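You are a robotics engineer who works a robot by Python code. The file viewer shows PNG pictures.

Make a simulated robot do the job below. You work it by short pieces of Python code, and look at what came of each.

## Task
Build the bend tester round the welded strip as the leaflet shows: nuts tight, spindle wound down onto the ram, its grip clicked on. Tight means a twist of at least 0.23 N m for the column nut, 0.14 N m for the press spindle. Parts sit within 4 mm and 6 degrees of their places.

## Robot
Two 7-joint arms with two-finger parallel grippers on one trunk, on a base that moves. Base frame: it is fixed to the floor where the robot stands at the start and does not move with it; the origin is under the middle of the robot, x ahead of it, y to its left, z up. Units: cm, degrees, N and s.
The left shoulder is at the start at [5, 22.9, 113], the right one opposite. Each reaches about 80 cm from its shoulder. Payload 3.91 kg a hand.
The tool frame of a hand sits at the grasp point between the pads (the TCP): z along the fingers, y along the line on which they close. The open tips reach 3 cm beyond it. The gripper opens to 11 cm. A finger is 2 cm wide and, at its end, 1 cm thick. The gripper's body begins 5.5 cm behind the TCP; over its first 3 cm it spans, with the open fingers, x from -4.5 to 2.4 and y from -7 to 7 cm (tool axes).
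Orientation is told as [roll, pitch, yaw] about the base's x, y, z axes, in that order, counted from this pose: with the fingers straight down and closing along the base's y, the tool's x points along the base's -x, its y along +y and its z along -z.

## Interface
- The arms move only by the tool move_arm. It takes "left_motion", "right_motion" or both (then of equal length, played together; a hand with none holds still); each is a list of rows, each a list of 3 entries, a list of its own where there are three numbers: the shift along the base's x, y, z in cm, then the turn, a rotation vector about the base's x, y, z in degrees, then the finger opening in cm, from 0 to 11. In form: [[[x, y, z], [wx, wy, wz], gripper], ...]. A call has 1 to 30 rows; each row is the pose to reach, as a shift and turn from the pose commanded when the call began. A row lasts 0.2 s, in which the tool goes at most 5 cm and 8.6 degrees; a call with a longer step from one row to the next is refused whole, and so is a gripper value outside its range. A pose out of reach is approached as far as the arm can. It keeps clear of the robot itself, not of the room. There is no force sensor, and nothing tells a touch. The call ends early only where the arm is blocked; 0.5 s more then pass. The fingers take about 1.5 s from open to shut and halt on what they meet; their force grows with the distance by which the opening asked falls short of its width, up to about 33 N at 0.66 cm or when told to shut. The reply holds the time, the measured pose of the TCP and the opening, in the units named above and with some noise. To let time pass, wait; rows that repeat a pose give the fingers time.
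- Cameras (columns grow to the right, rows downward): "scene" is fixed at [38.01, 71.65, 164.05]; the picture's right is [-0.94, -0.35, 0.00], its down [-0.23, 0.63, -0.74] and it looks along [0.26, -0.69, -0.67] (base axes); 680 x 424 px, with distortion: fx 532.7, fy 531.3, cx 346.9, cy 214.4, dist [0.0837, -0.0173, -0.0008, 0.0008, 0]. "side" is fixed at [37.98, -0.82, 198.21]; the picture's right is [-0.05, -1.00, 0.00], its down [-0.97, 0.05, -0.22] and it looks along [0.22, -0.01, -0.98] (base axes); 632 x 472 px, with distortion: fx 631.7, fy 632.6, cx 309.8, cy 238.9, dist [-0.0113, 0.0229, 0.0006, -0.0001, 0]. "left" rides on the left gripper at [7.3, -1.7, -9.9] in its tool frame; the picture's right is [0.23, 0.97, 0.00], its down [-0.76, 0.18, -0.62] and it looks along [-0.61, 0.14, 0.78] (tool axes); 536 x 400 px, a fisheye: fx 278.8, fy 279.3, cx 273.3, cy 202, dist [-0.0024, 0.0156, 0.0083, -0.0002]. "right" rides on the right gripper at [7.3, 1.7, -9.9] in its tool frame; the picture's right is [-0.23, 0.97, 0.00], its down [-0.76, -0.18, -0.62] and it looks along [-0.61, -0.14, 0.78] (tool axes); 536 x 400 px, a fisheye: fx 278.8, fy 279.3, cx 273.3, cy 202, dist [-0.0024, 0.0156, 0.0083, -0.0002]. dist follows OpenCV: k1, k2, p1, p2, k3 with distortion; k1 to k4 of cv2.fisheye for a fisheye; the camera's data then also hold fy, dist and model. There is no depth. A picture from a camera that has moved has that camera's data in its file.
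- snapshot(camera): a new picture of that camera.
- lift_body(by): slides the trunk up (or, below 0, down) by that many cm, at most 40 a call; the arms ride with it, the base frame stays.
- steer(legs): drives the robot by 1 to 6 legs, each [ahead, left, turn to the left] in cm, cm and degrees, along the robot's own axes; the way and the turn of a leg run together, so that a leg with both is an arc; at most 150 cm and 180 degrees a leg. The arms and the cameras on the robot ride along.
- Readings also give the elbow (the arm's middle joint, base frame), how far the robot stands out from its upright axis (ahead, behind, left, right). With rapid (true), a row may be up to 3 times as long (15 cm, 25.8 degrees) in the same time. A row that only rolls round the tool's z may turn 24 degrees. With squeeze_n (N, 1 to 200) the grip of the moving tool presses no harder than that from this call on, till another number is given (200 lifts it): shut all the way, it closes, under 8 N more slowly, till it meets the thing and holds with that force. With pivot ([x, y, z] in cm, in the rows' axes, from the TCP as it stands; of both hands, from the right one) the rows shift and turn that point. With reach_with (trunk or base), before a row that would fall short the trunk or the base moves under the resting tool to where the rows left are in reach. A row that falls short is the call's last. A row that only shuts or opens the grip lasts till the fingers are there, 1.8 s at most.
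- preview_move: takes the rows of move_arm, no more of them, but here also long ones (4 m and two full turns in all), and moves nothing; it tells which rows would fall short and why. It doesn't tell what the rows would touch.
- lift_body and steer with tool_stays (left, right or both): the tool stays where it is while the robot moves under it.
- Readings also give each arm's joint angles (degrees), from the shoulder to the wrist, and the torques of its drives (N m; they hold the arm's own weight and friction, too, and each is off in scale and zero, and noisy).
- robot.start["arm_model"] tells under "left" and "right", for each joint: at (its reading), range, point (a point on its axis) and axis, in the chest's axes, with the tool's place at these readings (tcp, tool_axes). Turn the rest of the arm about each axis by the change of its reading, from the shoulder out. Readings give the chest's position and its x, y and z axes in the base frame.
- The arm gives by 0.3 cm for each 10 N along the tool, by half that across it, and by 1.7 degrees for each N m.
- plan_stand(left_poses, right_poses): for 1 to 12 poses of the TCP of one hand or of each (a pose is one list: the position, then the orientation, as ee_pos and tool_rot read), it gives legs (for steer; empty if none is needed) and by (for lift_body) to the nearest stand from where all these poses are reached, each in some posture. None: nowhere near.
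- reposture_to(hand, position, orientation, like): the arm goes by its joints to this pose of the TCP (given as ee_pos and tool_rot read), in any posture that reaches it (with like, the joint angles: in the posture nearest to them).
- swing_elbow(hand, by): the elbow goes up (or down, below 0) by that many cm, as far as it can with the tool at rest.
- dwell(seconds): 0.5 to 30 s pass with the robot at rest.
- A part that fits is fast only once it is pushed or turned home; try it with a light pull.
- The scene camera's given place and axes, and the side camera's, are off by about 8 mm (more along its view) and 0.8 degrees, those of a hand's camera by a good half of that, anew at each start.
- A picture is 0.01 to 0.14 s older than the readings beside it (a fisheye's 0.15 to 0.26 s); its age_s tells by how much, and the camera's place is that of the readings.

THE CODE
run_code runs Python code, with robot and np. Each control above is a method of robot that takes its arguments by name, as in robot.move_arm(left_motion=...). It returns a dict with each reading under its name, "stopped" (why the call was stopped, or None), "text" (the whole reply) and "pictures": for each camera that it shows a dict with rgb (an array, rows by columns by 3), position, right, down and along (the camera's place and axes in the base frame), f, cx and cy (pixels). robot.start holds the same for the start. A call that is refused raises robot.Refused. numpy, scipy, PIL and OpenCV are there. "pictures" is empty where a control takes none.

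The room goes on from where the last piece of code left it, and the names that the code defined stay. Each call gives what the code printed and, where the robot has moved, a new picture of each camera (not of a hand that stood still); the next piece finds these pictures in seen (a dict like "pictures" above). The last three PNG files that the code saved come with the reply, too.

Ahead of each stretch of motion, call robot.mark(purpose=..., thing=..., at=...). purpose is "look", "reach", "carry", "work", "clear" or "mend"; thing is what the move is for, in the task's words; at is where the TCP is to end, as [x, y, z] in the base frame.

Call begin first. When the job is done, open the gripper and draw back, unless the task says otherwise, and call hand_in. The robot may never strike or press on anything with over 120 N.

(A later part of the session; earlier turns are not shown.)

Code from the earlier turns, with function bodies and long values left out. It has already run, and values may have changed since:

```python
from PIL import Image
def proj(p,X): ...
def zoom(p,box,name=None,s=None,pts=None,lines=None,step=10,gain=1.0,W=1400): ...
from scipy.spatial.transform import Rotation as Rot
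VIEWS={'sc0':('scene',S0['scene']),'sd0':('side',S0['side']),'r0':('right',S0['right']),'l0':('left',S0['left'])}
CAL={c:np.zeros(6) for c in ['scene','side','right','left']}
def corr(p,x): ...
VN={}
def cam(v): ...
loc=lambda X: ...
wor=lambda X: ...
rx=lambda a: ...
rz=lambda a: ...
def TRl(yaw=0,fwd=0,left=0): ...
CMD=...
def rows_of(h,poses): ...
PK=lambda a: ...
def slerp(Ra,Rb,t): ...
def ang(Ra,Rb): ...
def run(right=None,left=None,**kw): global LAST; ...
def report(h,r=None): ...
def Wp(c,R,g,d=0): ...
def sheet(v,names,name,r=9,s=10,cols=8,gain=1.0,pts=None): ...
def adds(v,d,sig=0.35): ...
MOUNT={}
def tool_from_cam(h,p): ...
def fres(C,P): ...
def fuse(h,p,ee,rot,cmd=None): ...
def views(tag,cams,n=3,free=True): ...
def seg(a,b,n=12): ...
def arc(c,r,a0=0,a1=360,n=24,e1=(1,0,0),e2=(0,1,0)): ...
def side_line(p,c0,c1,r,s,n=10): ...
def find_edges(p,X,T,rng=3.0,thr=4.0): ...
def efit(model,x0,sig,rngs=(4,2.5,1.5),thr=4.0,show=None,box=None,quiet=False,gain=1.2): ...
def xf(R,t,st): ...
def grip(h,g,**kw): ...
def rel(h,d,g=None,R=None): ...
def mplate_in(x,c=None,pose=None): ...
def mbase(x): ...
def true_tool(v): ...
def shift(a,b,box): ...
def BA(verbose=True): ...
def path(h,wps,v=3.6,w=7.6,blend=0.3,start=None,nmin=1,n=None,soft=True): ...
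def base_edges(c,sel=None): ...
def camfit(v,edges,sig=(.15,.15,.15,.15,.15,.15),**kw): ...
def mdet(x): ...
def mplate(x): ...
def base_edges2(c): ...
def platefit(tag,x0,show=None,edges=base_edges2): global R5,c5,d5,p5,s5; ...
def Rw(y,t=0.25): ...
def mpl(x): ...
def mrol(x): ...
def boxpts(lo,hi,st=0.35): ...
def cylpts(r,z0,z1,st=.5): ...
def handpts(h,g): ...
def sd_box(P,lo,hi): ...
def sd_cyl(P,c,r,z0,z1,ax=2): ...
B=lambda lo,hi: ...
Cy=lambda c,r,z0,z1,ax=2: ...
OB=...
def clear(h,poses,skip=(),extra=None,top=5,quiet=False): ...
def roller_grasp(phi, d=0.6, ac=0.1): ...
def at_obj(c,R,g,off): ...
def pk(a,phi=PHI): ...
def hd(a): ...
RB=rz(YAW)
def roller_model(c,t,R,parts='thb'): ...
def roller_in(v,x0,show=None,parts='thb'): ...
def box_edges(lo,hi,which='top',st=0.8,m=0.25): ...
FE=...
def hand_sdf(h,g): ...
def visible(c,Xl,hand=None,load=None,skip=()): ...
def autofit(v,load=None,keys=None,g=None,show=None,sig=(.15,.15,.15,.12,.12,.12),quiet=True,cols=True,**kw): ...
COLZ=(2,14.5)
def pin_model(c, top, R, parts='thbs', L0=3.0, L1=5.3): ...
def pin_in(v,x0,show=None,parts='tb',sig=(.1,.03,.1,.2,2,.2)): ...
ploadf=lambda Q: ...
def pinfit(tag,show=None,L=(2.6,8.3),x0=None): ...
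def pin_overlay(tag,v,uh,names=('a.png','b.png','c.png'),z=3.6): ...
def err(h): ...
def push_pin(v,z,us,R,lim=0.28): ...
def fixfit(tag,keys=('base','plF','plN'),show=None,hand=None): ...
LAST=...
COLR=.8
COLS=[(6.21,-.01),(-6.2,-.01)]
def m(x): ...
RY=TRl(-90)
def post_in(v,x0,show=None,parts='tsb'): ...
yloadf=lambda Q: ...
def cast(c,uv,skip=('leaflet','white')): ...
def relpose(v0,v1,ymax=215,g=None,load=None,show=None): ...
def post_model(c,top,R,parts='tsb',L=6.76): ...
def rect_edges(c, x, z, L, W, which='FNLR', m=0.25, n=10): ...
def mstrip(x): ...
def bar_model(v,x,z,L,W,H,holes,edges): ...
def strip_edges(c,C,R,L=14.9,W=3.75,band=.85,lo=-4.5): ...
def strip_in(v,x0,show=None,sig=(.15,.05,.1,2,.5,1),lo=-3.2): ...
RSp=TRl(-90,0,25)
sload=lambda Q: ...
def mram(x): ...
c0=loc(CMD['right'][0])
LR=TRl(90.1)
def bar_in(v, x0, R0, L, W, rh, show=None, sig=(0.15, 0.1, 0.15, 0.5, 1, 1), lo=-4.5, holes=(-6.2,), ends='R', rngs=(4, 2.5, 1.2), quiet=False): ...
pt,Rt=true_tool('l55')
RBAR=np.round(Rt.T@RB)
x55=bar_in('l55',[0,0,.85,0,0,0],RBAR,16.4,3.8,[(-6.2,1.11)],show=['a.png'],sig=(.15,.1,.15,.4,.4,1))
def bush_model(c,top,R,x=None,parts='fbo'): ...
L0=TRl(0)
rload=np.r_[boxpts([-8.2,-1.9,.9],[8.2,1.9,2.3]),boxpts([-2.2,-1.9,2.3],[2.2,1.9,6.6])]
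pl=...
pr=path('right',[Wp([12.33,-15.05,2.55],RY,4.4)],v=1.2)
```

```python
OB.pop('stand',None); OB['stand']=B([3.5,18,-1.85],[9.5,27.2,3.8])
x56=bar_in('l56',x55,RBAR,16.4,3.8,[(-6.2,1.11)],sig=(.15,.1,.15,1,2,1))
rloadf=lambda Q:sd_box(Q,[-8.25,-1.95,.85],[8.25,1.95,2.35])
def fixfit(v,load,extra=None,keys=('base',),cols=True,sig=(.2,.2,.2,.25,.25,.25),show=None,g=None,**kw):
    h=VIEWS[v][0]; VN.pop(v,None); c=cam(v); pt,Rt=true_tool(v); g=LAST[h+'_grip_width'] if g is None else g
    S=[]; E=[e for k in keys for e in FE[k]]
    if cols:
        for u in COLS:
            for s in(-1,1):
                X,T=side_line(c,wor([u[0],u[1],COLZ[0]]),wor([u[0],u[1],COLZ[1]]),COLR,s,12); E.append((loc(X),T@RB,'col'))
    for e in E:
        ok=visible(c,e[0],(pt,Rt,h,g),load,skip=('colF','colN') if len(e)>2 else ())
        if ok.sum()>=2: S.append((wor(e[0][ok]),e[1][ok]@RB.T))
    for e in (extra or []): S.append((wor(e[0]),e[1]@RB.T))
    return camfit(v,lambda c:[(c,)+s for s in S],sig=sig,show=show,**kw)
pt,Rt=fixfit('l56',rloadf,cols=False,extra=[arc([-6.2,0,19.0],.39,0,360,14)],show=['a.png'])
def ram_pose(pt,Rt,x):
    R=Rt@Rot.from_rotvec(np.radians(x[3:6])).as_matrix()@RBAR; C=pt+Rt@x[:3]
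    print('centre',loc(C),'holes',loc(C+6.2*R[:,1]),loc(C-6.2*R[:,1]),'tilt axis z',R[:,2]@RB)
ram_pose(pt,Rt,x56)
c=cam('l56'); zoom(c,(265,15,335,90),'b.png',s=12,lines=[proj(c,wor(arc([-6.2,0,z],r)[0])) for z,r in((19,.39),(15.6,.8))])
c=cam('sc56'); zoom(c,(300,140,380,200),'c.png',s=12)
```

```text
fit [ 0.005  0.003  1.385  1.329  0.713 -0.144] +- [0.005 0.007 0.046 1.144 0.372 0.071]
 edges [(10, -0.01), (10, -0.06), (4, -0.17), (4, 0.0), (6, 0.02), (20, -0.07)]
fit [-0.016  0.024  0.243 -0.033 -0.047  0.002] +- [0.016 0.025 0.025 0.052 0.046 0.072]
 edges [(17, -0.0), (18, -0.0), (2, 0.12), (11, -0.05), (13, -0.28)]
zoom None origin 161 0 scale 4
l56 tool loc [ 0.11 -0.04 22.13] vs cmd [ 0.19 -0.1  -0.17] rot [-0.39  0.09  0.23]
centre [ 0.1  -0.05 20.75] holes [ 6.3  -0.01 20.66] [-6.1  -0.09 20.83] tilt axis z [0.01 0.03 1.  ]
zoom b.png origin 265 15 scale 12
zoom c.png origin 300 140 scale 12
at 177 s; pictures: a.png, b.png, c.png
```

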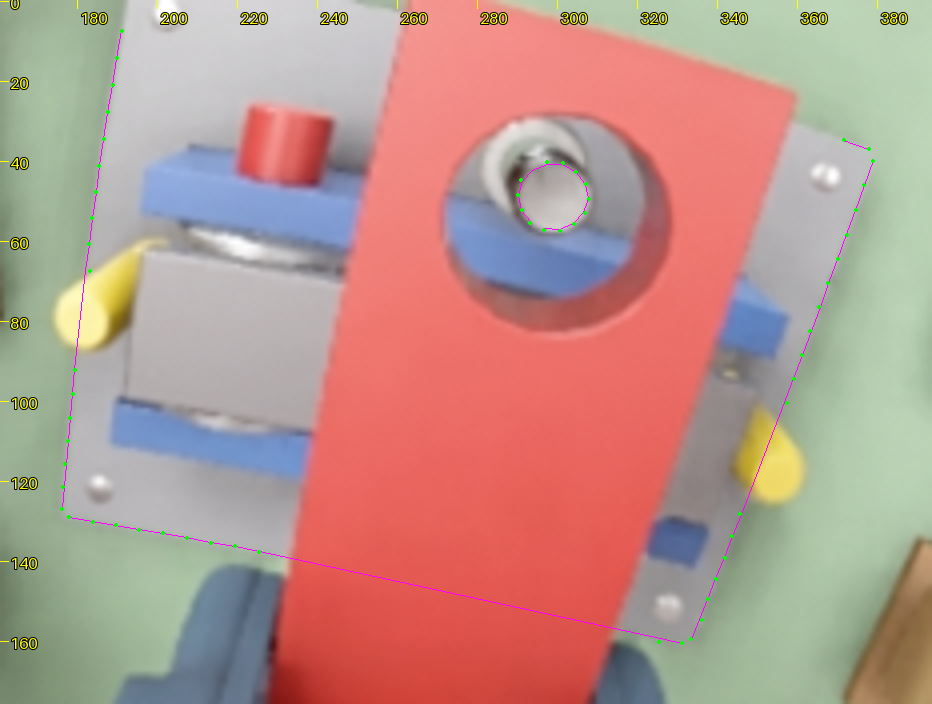

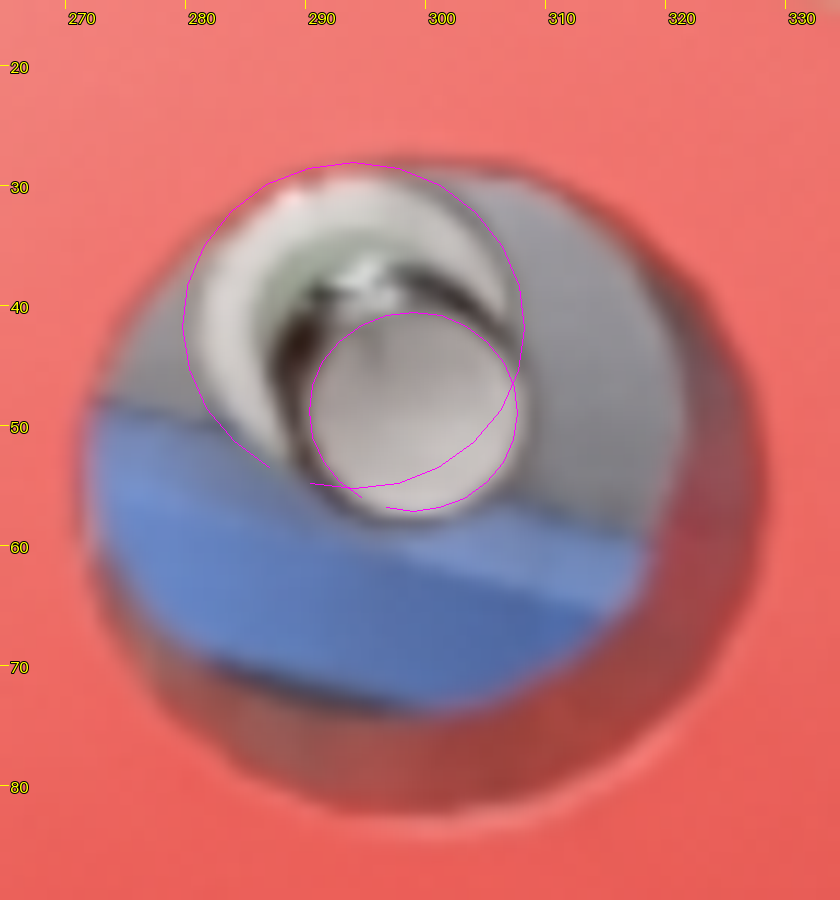

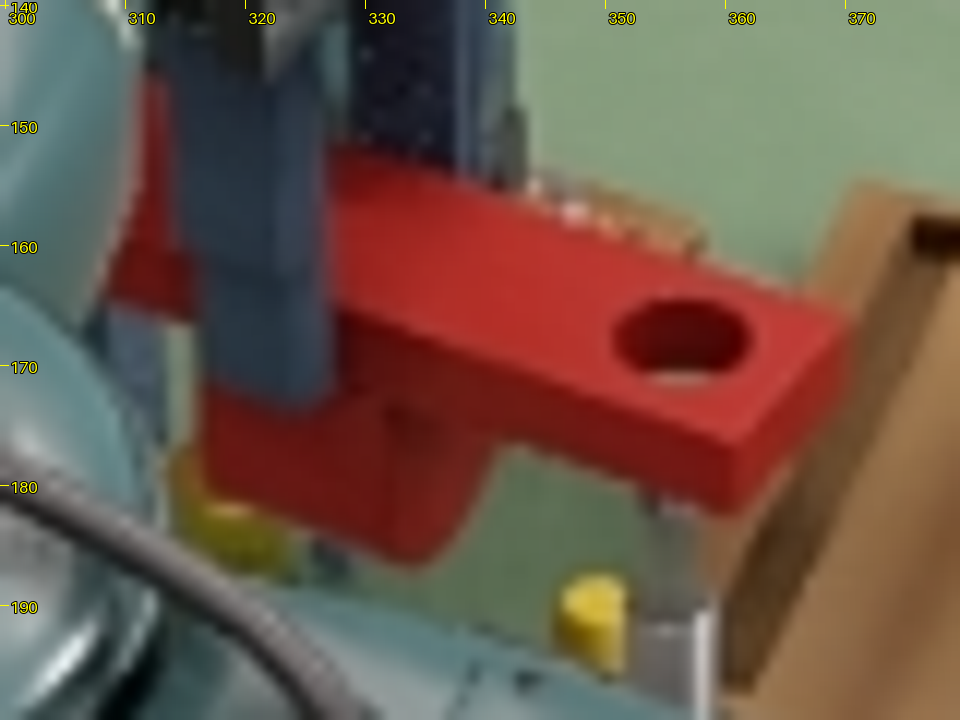

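```python
c=cam('sc56')
C=np.array([.1,-.05,20.75])
def ram_lines(C,Hn=5.2,rn=1.0,ln=2.2,H=1.4):
    L=[]
    L.append(np.array([[-8.2,-1.9,0],[-8.2,1.9,0],[8.2,1.9,0],[8.2,-1.9,0],[-8.2,-1.9,0]]))
    L.append(np.array([[-8.2,-1.9,0],[-8.2,-1.9,-H],[-8.2,1.9,-H],[8.2,1.9,-H]])); L.append(np.array([[-8.2,1.9,0],[-8.2,1.9,-H]]))
    a=np.radians(np.linspace(-15,-165,12))
    for s in(-1,1): L.append(np.r_[[[s*ln,1.9,-H]],np.c_[np.full(12,s*ln),rn*np.cos(a),-Hn+rn+rn*np.sin(a)],[[s*ln,-1.9,-H]]])
    return [wor(l+C) for l in L]
zoom(c,(300,140,380,200),'a.png',s=14,lines=[proj(c,l) for l in ram_lines(C)],gain=1.3)
c=cam('l47'); Cw=np.array([6.47,22.62,5.24])
zoom(c,(350,40,450,190),'b.png',s=7,lines=[proj(c,wor((loc(l))@rz(90).T+Cw)) for l in ram_lines(np.zeros(3))],gain=1.2)
```

```text
zoom a.png origin 300 140 scale 14
zoom b.png origin 350 40 scale 7
at 177 s; pictures: a.png, b.png
```

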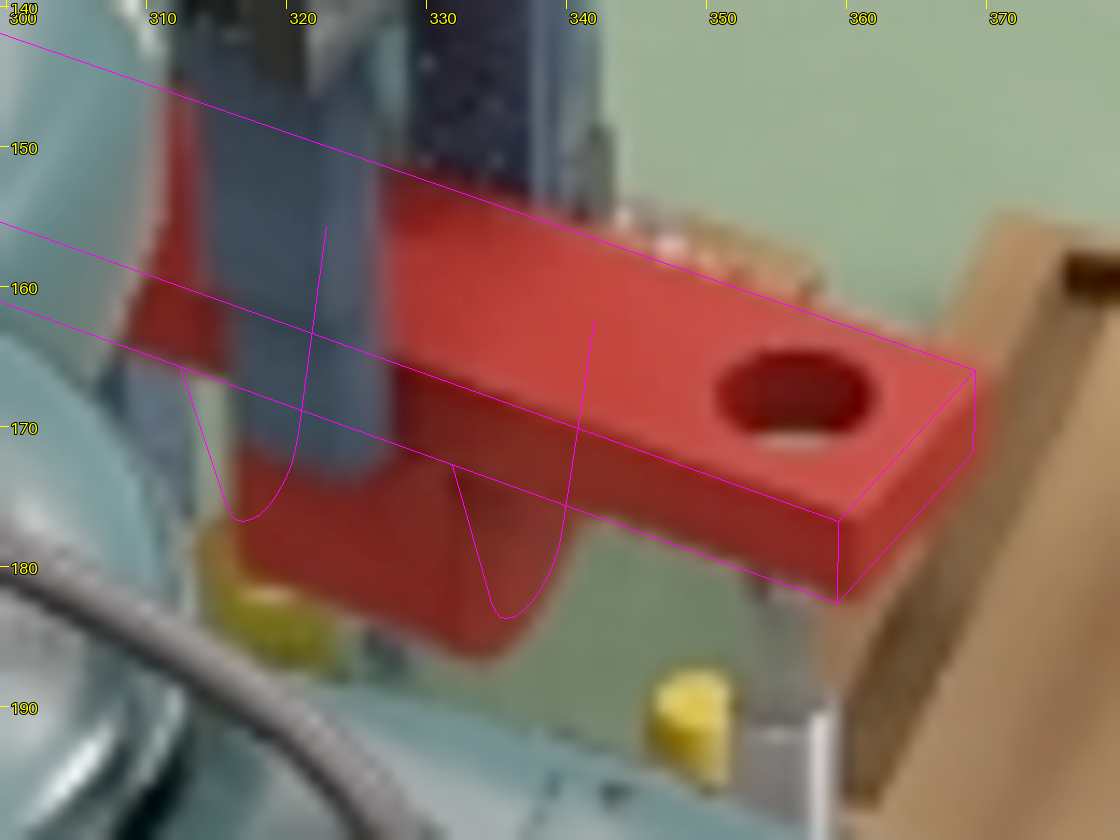

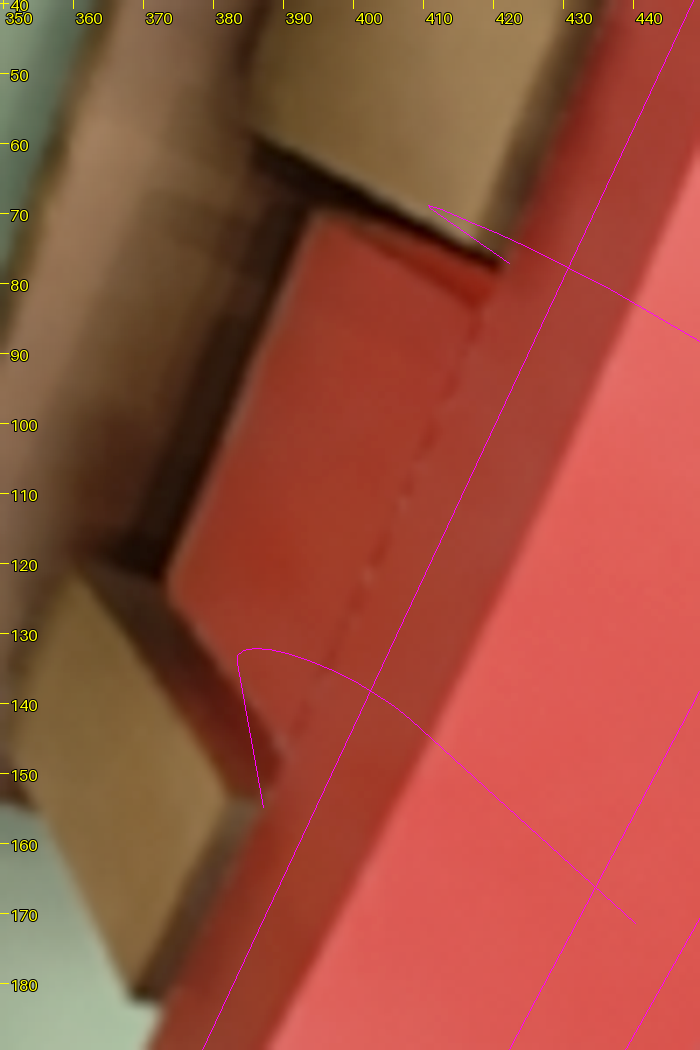

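```python
c=cam('sc56')
def ram_lines(C,Hn=6.0,rn=1.9,ln=1.85,H=1.4):
    L=[]
    a=np.radians(np.linspace(0,-180,16))
    for s in(-1,1): L.append(np.r_[[[s*ln,1.9,-H]],np.c_[np.full(16,s*ln),rn*np.cos(a),-Hn+rn+rn*np.sin(a)],[[s*ln,-1.9,-H]]])
    return [wor(l+C) for l in L]
zoom(c,(300,150,360,200),'a.png',s=18,lines=[proj(c,l) for l in ram_lines(C+[-.1,0,0],5.6)+ram_lines(C+[-.1,0,0],6.2)],gain=1.3)
c=cam('l47')
zoom(c,(350,40,450,190),'b.png',s=7,lines=[proj(c,wor((loc(l))@rz(90).T+Cw)) for l in ram_lines(np.zeros(3),5.6)+ram_lines(np.zeros(3),6.2)],gain=1.2)
```

```text
zoom a.png origin 300 150 scale 18
zoom b.png origin 350 40 scale 7
at 177 s; pictures: a.png, b.png
```

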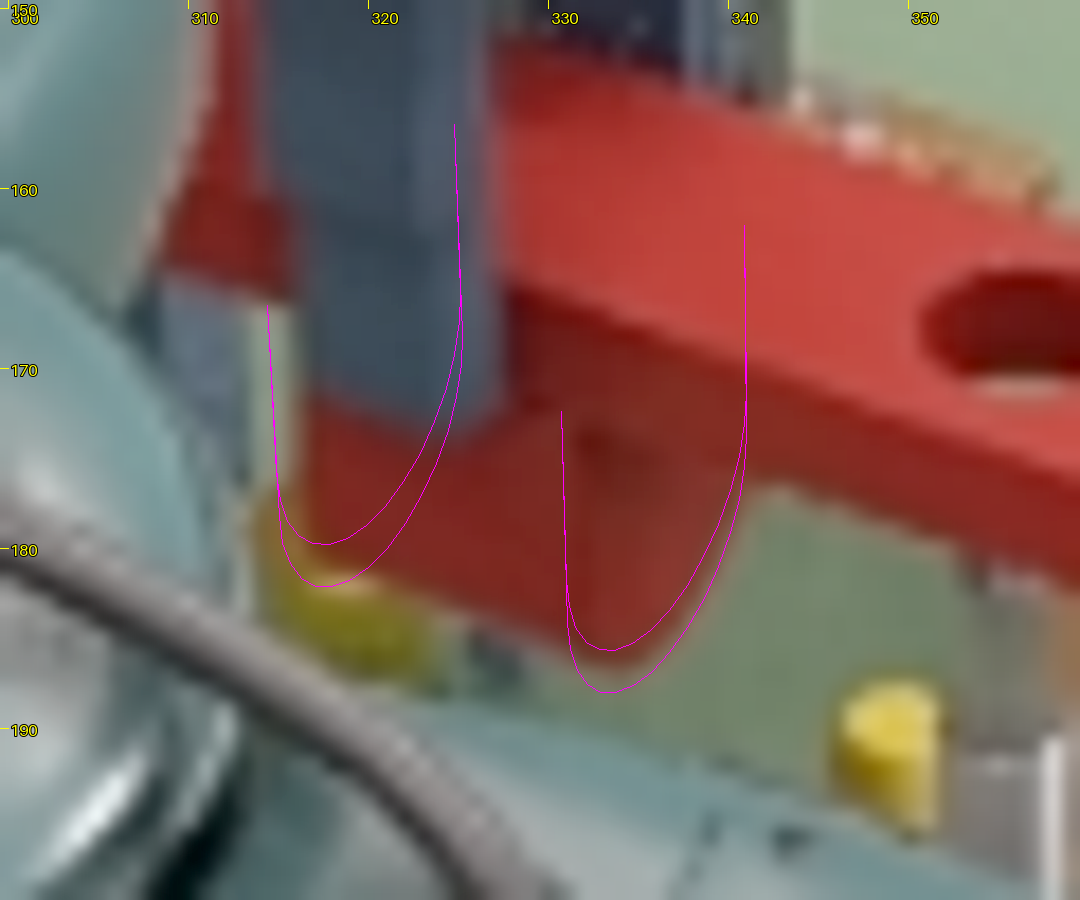

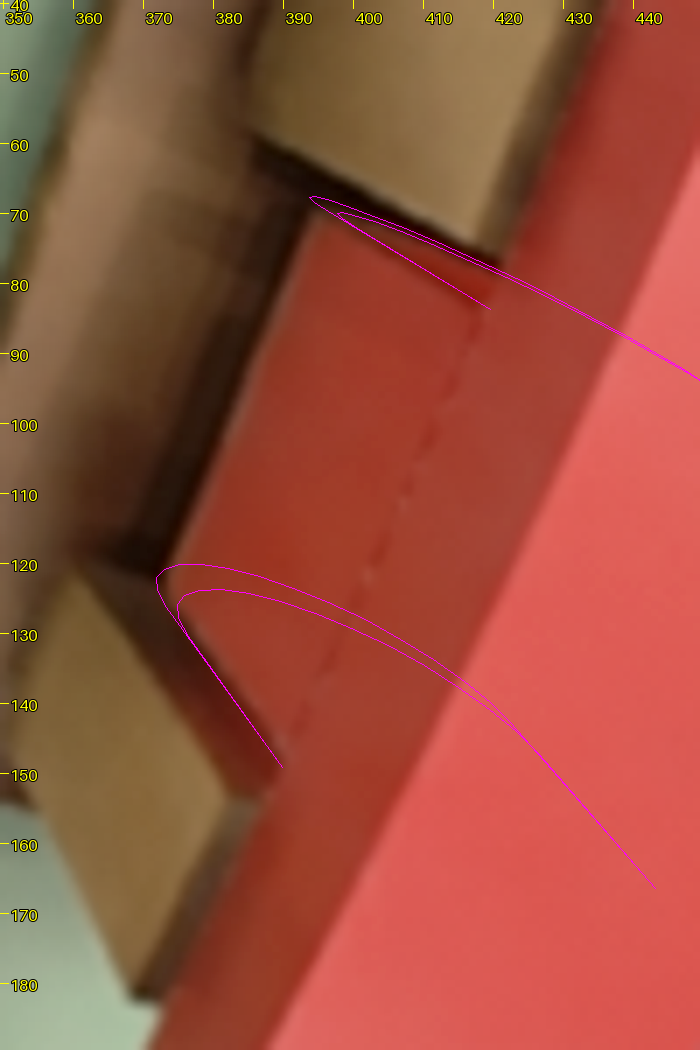

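```python
L0c=rx(.3)@TRl(-.3)
run(left=path('left',[Wp([-.18,.11,20.5],L0c,0),Wp([-.18,.11,14.6],L0c,0)],v=1.7))
views('57',['left','side','scene'],free=False)
x57=bar_in('l57',x56,RBAR,16.4,3.8,[(-6.2,1.11)],sig=(.15,.1,.3,1,2,1))
rloadf=lambda Q:sd_box(Q,[-8.25,-1.95,1.3],[8.25,1.95,3.0])
Image.fromarray(VIEWS['l57'][1]['rgb']).resize((1072,800),Image.BICUBIC).save('b.png')
pt,Rt=fixfit('l57',rloadf,cols=False,extra=[arc([-6.2,0,19.0],.39,0,360,14)],show=['a.png'],rngs=(5,3,1.5))
ram_pose(pt,Rt,x57)
```

```text
left loc [-0.22 -0.09 14.46] err [-0.04 -0.2  -0.14] rot err [-0.   -0.    0.06] grip 3.77 q [92.1, 14.1, -88.0, 88.8, -88.2, 92.8, -105.5] tau [17.16, -0.78, 9.38, -0.09, 0.17, -0.03, -0.02] t 178.5
fit [ 0.005  0.003  1.375  1.742  0.772 -0.164] +- [0.005 0.006 0.038 0.888 0.338 0.07 ]
 edges [(7, -0.04), (10, -0.02), (4, -0.08), (4, 0.01), (6, 0.05), (19, -0.11)]
fit [-0.023 -0.047  0.09  -0.14  -0.028  0.01 ] +- [0.008 0.008 0.017 0.034 0.035 0.059]
 edges [(16, 0.09), (15, -0.05), (6, 0.02), (5, -0.0), (14, -0.26)]
zoom None origin 139 0 scale 3
l57 tool loc [-0.14 -0.06 14.48] vs cmd [ 0.04 -0.17 -0.12] rot [-0.01 -0.12  0.06]
centre [-0.15 -0.05 13.1 ] holes [ 6.05 -0.06 13.03] [-6.35 -0.05 13.17] tilt axis z [0.01 0.03 1.  ]
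at 179 s; pictures: scene, left, side, b.png, a.png
```

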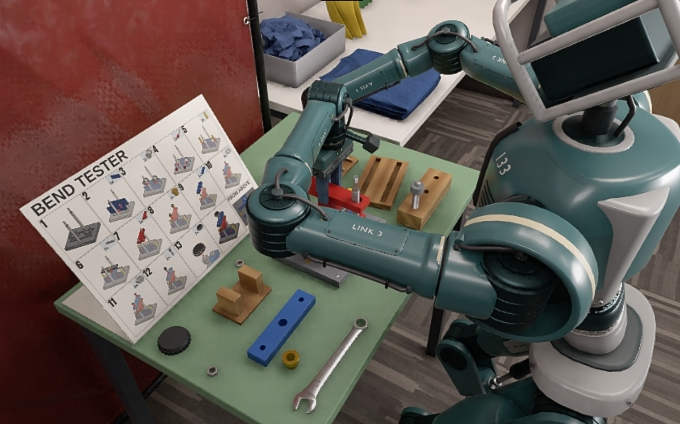

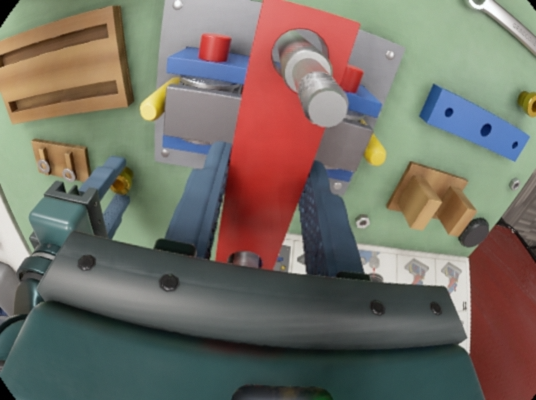

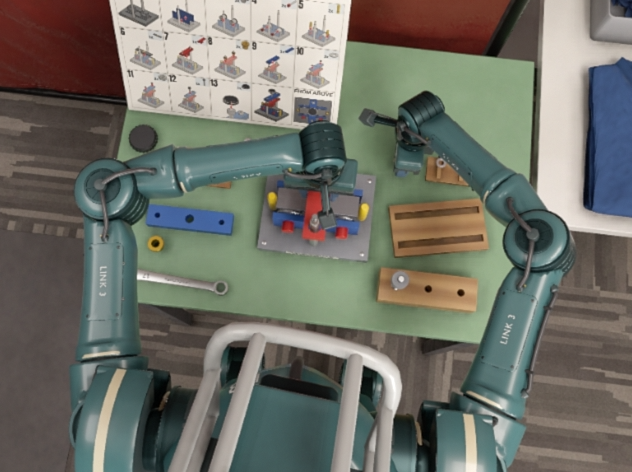

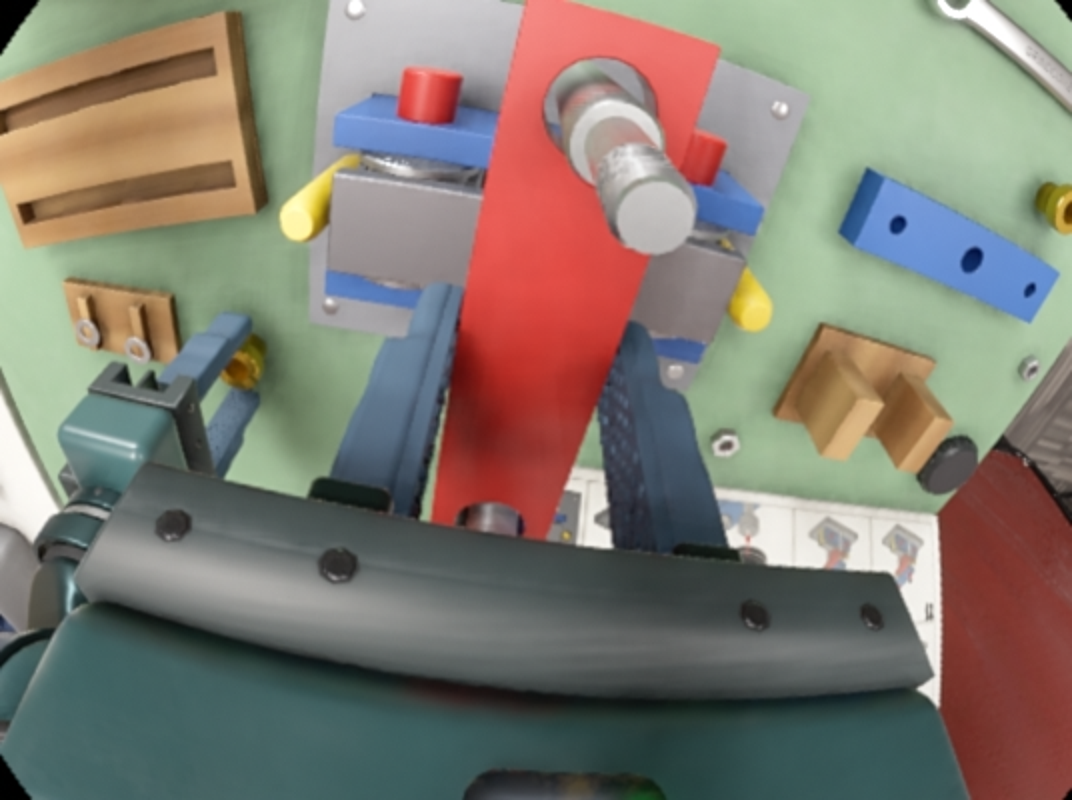

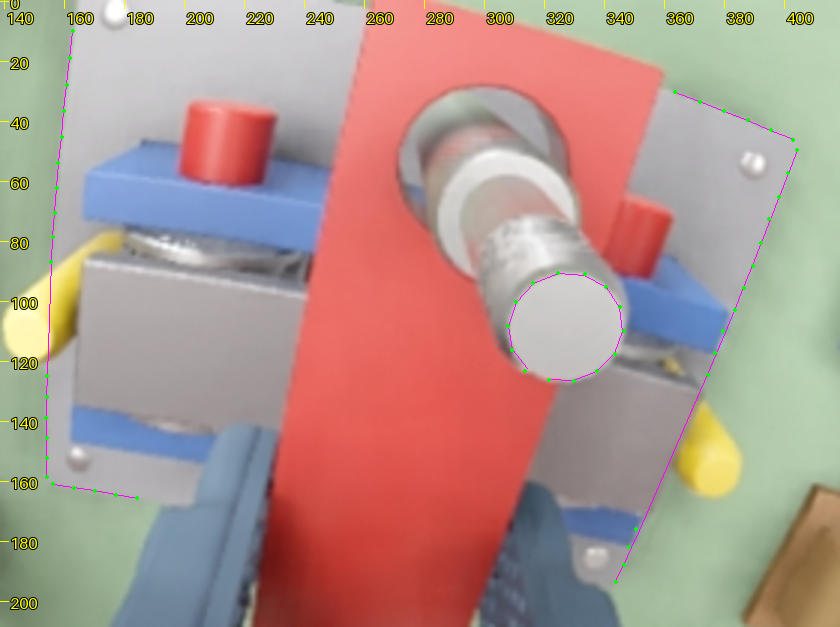

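```python
def bar_in(v,x0,R0,L,W,rh,show=None,sig=(.15,.1,.15,.3,1,1),rngs=(4,2.5,1.2),quiet=False,far=None,box=None):
    h=VIEWS[v][0]; c=dict(corr(MOUNT[h],CAL[h]),rgb=VIEWS[v][1]['rgb'])
    def m(x):
        R=Rot.from_rotvec(np.radians(x[3:6])).as_matrix()@R0; C=x[:3]; P=lambda a,b:C+R@np.array([a,b,0])
        M=[(c,)+seg(P(s*W/2,-7.6),P(s*W/2,-1.6),10) for s in(-1,1)]+[(c,)+seg(P(s*W/2,2.2),P(s*W/2,4.5),4) for s in(-1,1)]+[(c,)+seg(P(-W/2+.3,-L/2),P(W/2-1.2,-L/2),8)]
        for b,r in rh: M.append((c,)+arc(P(0,b),r,0,360,20,R[:,0],R[:,1]))
        if far: M.append((c,)+arc(P(0,6.2),far,-140,-40,10,R[:,0],R[:,1]))
        return M
    return efit(m,x0,sig,show=show,rngs=rngs,quiet=quiet,box=box)
x55=bar_in('l55',[0,0,.9,0,0,0],RBAR,16.4,3.8,[(-6.2,1.11)],far=1.11,show=['a.png'],box=(205,225,285,275))
x56=bar_in('l56',[0,0,1.38,0,0,0],RBAR,16.4,3.8,[(-6.2,1.11)],far=1.11,show=['b.png'],box=(205,225,285,275))
c=cam('l57'); pt,Rt=true_tool('l57'); ram_pose(pt,Rt,x56)
zoom(c,(205,225,285,275),'c.png',s=12,lines=[proj(c,wor(side_line(c,wor([6.21,0,10]),wor([6.21,0,15]),.8,s)[0]*1) *0+side_line(c,wor([6.21,0,10]),wor([6.21,0,15]),.8,s)[0]) for s in(-1,1)])
```

```text
fit [ 0.004 -0.017  0.882  0.238 -0.093 -0.04 ] +- [0.005 0.006 0.014 0.405 0.151 0.058]
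 edges [(10, -0.26), (10, 0.04), (4, -0.15), (4, 0.23), (8, -0.11), (19, -0.22), (9, 0.18)]
zoom None origin 205 225 scale 13
fit [ 0.004 -0.005  1.352  0.125  0.057 -0.07 ] +- [0.005 0.007 0.014 0.323 0.144 0.075]
 edges [(10, -0.11), (10, -0.01), (4, -0.45), (4, 0.29), (8, -0.07), (20, -0.1), (10, 0.16)]
zoom None origin 205 225 scale 13
centre [-0.15 -0.06 13.12] holes [ 6.05 -0.08 13.13] [-6.35 -0.04 13.12] tilt axis z [-0. -0.  1.]
zoom c.png origin 205 225 scale 12
at 179 s; pictures: a.png, b.png, c.png
```

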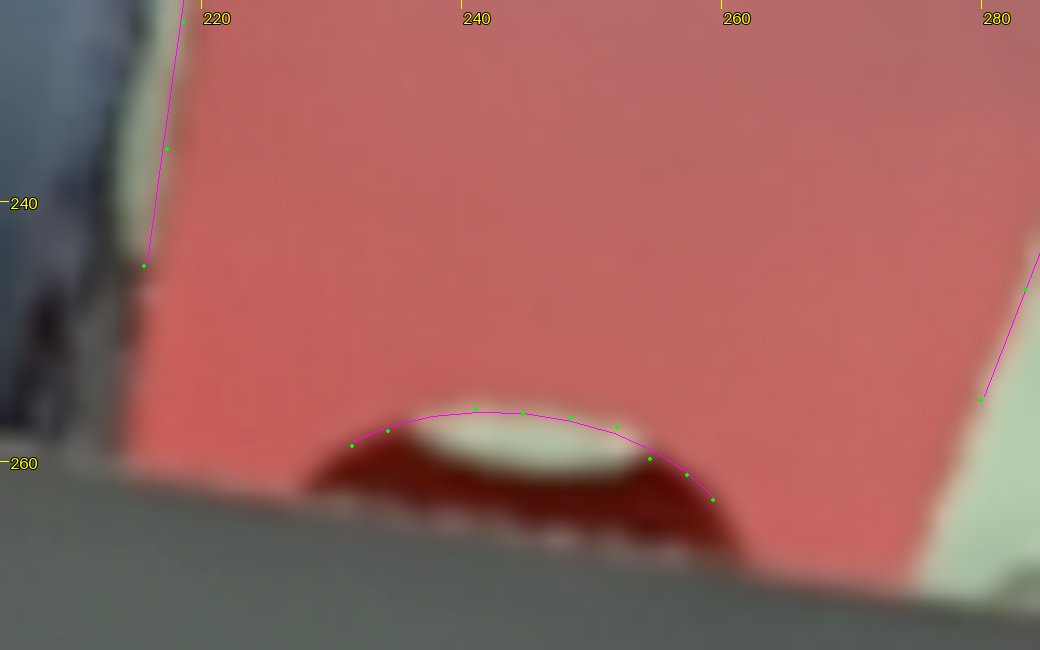

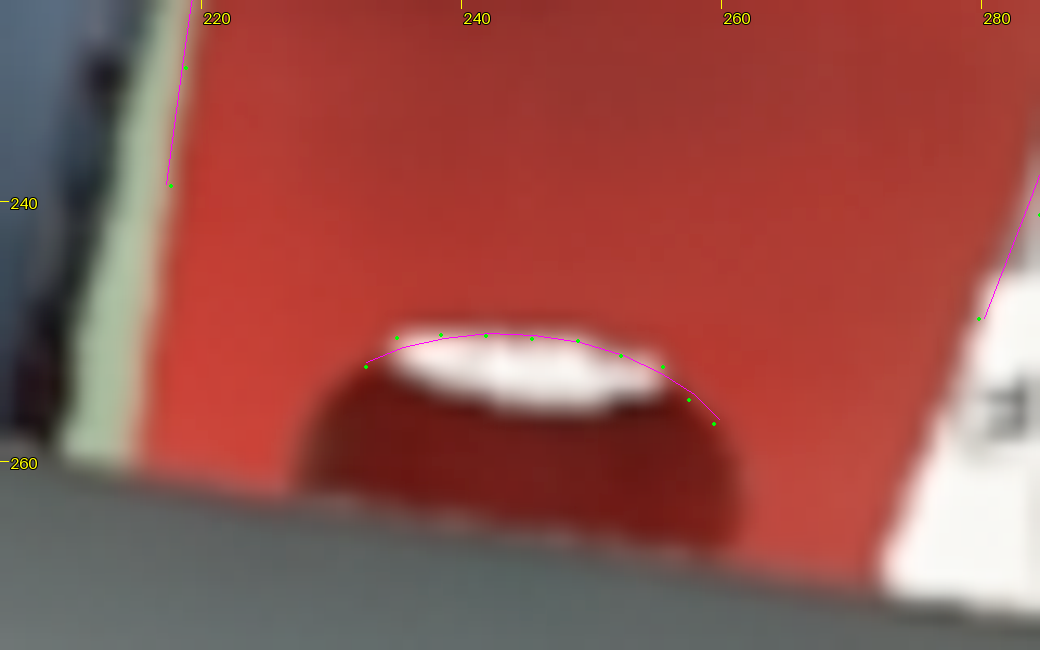

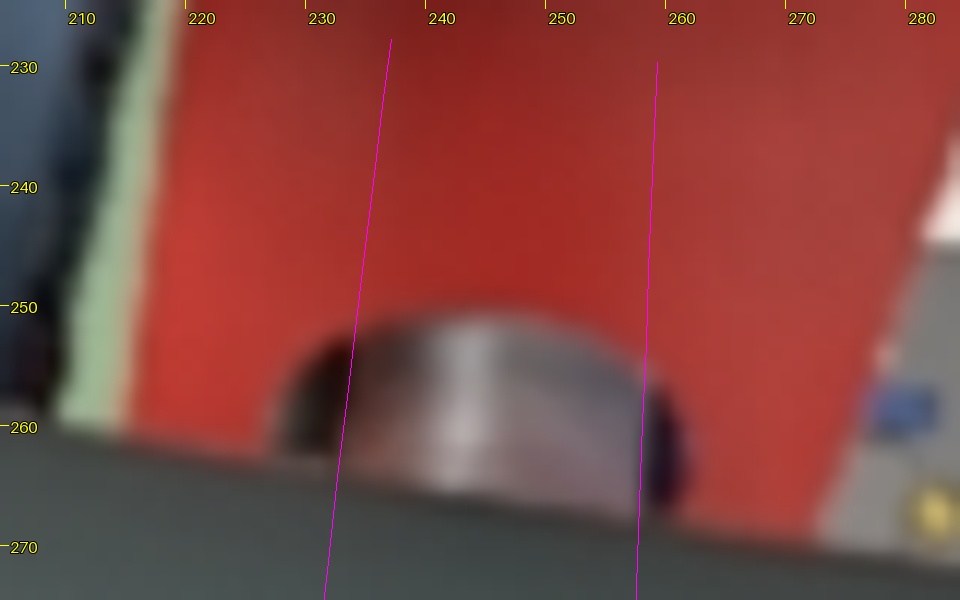

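```python
run(left=path('left',[Wp([-.04,.17,14.0],L0c,0)],n=4))
views('58',['left'],free=False)
STUD=[arc([-6.2,0,19.0],.39,0,360,14)]
pt,Rt=fixfit('l58',rloadf,cols=False,extra=STUD,rngs=(6,3,1.5))
ram_pose(pt,Rt,x56)
```

```text
left loc [-0.    0.09 14.02] err [ 0.04 -0.08  0.02] rot err [-0.1  -0.    0.06] grip 3.77 q [91.5, 14.2, -88.4, 88.7, -88.7, 92.3, -105.8] tau [16.85, 0.09, 9.33, 0.27, 0.08, -0.1, 0.02] t 179.4
fit [-0.029 -0.117  0.112 -0.097  0.021 -0.011] +- [0.007 0.008 0.015 0.036 0.036 0.059]
 edges [(16, 0.07), (14, -0.08), (6, -0.08), (5, -0.08), (14, -0.24)]
l58 tool loc [-0.01  0.05 13.93] vs cmd [ 0.03 -0.12 -0.07] rot [-0.04 -0.07  0.09]
centre [-0.01  0.05 12.58] holes [ 6.19  0.03 12.58] [-6.21  0.06 12.58] tilt axis z [-0. -0.  1.]
at 179 s; pictures: scene, left, side
```

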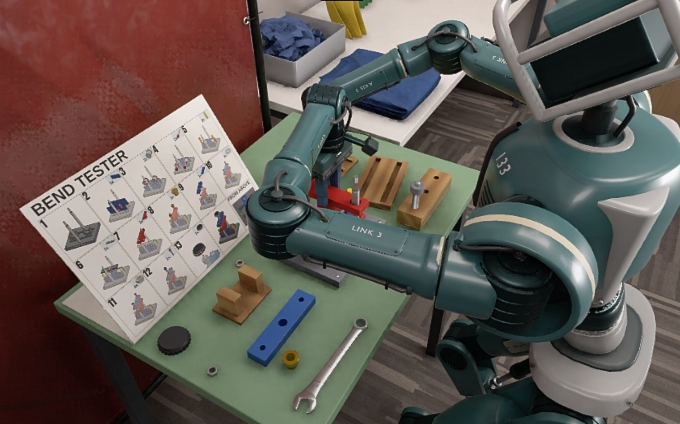

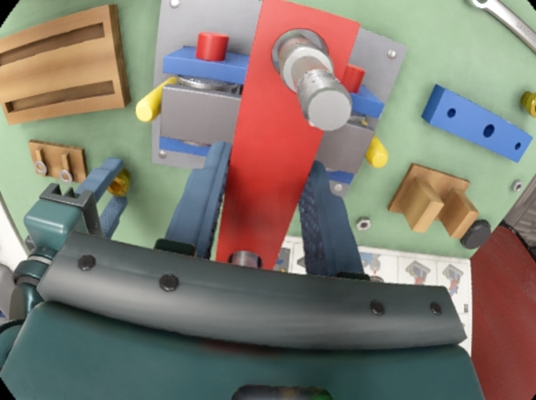

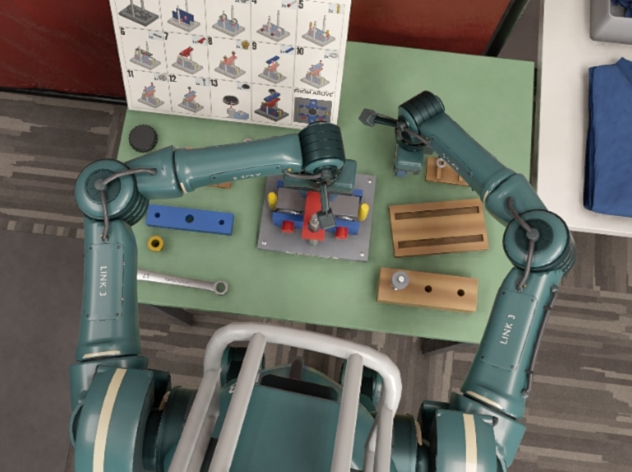

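```python
run(left=path('left',[Wp([-.035,.135,13.4],L0c,0)],n=4))
views('59',['left','scene'],free=False)
pt,Rt=fixfit('l59',rloadf,cols=False,extra=STUD,rngs=(6,3,1.5))
x59=bar_in('l59',x56,RBAR,16.4,3.8,[(-6.2,1.11)],far=1.11)
ram_pose(pt,Rt,x59)
```

```text
left loc [ 0.05  0.   13.89] err [ 0.09 -0.13  0.49] rot err [-0.   -0.1   0.06] grip 3.77 q [91.3, 14.1, -88.5, 88.5, -88.9, 92.1, -105.8] tau [12.25, -1.91, 5.77, 0.55, 0.61, -0.21, -0.04] t 180.3
fit [-0.006 -0.159  0.118 -0.037 -0.003  0.116] +- [0.007 0.007 0.016 0.035 0.034 0.064]
 edges [(16, 0.11), (15, -0.1), (6, 0.05), (5, 0.01), (14, -0.26)]
l59 tool loc [ 0.02  0.03 13.71] vs cmd [ 0.06 -0.11  0.31] rot [ 0.02 -0.11  0.02]
fit [ 0.004 -0.011  1.347  0.239  0.027 -0.063] +- [0.005 0.007 0.013 0.31  0.144 0.068]
 edges [(7, -0.03), (10, -0.0), (4, -0.39), (4, 0.4), (8, -0.09), (19, -0.03), (10, 0.05)]
centre [ 0.02  0.03 12.36] holes [ 6.22  0.   12.37] [-6.18  0.05 12.36] tilt axis z [-0. -0.  1.]
at 180 s; pictures: scene, side
```

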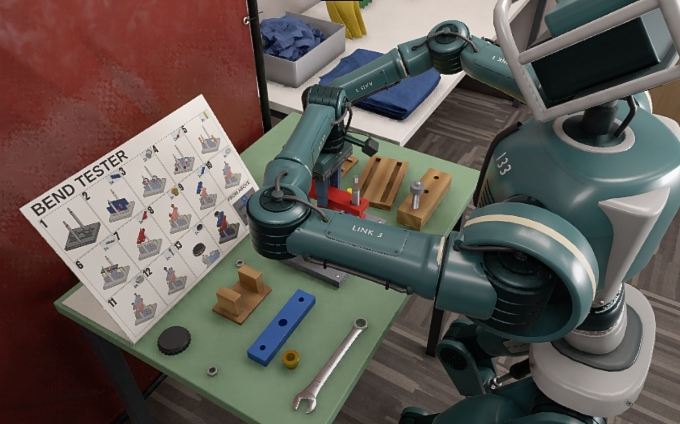

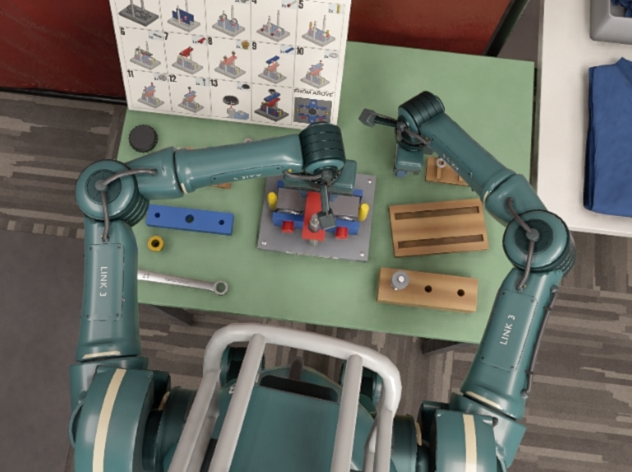

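```python
robot.mark(purpose='clear',thing='red ram',at=list(wor([0,0,13.7])))
run(left=[Wp([-.035,.135,13.6],L0c,0),Wp([-.035,.135,13.6],L0c,4.3),Wp([-.035,.135,13.6],L0c,4.3),Wp([-.035,.135,13.6],L0c,4.3)])
views('60',['left','scene'],free=False)
pt,Rt=fixfit('l60',rloadf,cols=False,extra=STUD,rngs=(6,3,1.5))
x60=bar_in('l60',x56,RBAR,16.4,3.8,[(-6.2,1.11)],far=1.11,sig=(.2,.3,.3,3,1,1),rngs=(8,4,2,1.2),show=['a.png'])
ram_pose(pt,Rt,x60)
```

```text
left loc [ 0.14  0.07 13.59] err [ 0.18 -0.07 -0.01] rot err [-0.   -0.1   0.06] grip 4.29 q [91.2, 14.1, -88.6, 88.5, -89.1, 92.0, -105.8] tau [12.57, -0.18, 6.02, -0.06, 0.12, -0.09, -0.04] t 182.2
fit [-0.018 -0.196  0.006  0.087 -0.08  -0.006] +- [0.007 0.008 0.015 0.035 0.034 0.058]
 edges [(16, -0.04), (14, 0.02), (6, -0.01), (4, -0.01), (6, 0.05)]
l60 tool loc [-0.03 -0.01 13.5 ] vs cmd [ 0.   -0.15 -0.1 ] rot [-0.09  0.02  0.04]
fit [-0.101  0.145  1.123  2.047  0.272 -0.053] +- [0.005 0.007 0.017 0.799 0.19  0.069]
 edges [(8, 0.0), (10, 0.07), (4, -0.19), (4, 0.37), (8, -0.12), (16, -0.04), (10, 0.08)]
zoom None origin 204 0 scale 3
centre [ 0.07  0.13 12.37] holes [ 6.27  0.11 12.34] [-6.13  0.16 12.41] tilt axis z [0.01 0.03 1.  ]
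at 182 s; pictures: scene, left, side, a.png
```

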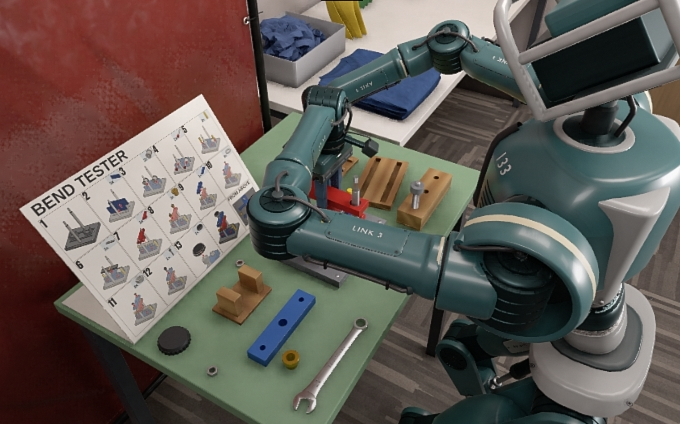

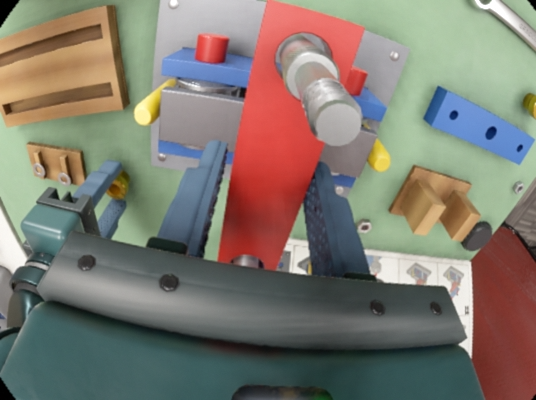

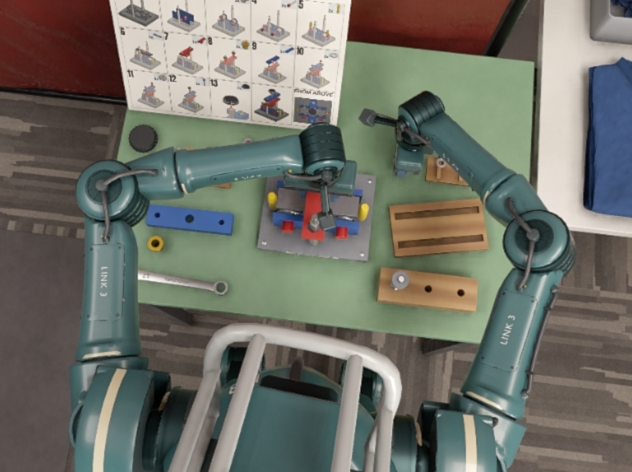

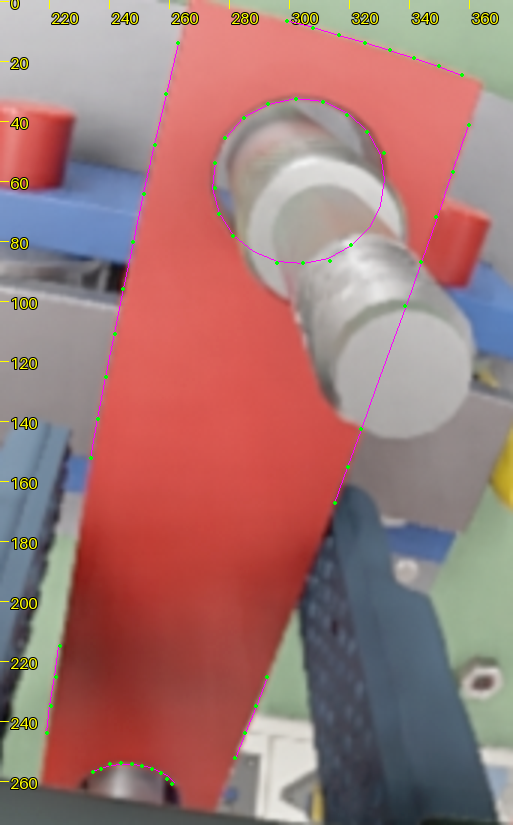

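```python
pt,Rt=fixfit('l60',rloadf,cols=False,extra=STUD,rngs=(12,6,3,1.5),show=['a.png'])
ram_pose(pt,Rt,x60)
a=VIEWS['l59'][1]['rgb']; b=VIEWS['l60'][1]['rgb']
Image.fromarray(np.hstack([np.array(zoom(a,(195,0,375,280),s=4,step=20,gain=1.3)),np.array(zoom(b,(195,0,375,280),s=4,step=20,gain=1.3))])).save('b.png')
Image.fromarray(np.hstack([np.array(zoom(cam('sc59'),(305,165,375,225),s=10,gain=1.3)),np.array(zoom(cam('sc60'),(305,165,375,225),s=10,gain=1.3))])).save('c.png')
```

```text
fit [-0.059 -0.279 -0.007 -0.092 -0.018  0.036] +- [0.006 0.006 0.014 0.035 0.033 0.059]
 edges [(16, 0.03), (14, -0.09), (6, -0.03), (4, 0.05), (14, -0.09)]
zoom None origin 135 0 scale 3
l60 tool loc [-0.07 -0.05 13.48] vs cmd [-0.03 -0.18 -0.12] rot [ 0.02 -0.13  0.04]
centre [ 0.03  0.1  12.36] holes [ 6.23  0.08 12.34] [-6.17  0.12 12.37] tilt axis z [0.   0.03 1.  ]
zoom None origin 195 0 scale 4
zoom None origin 195 0 scale 4
zoom None origin 305 165 scale 10
zoom None origin 305 165 scale 10
at 182 s; pictures: a.png, b.png, c.png
```

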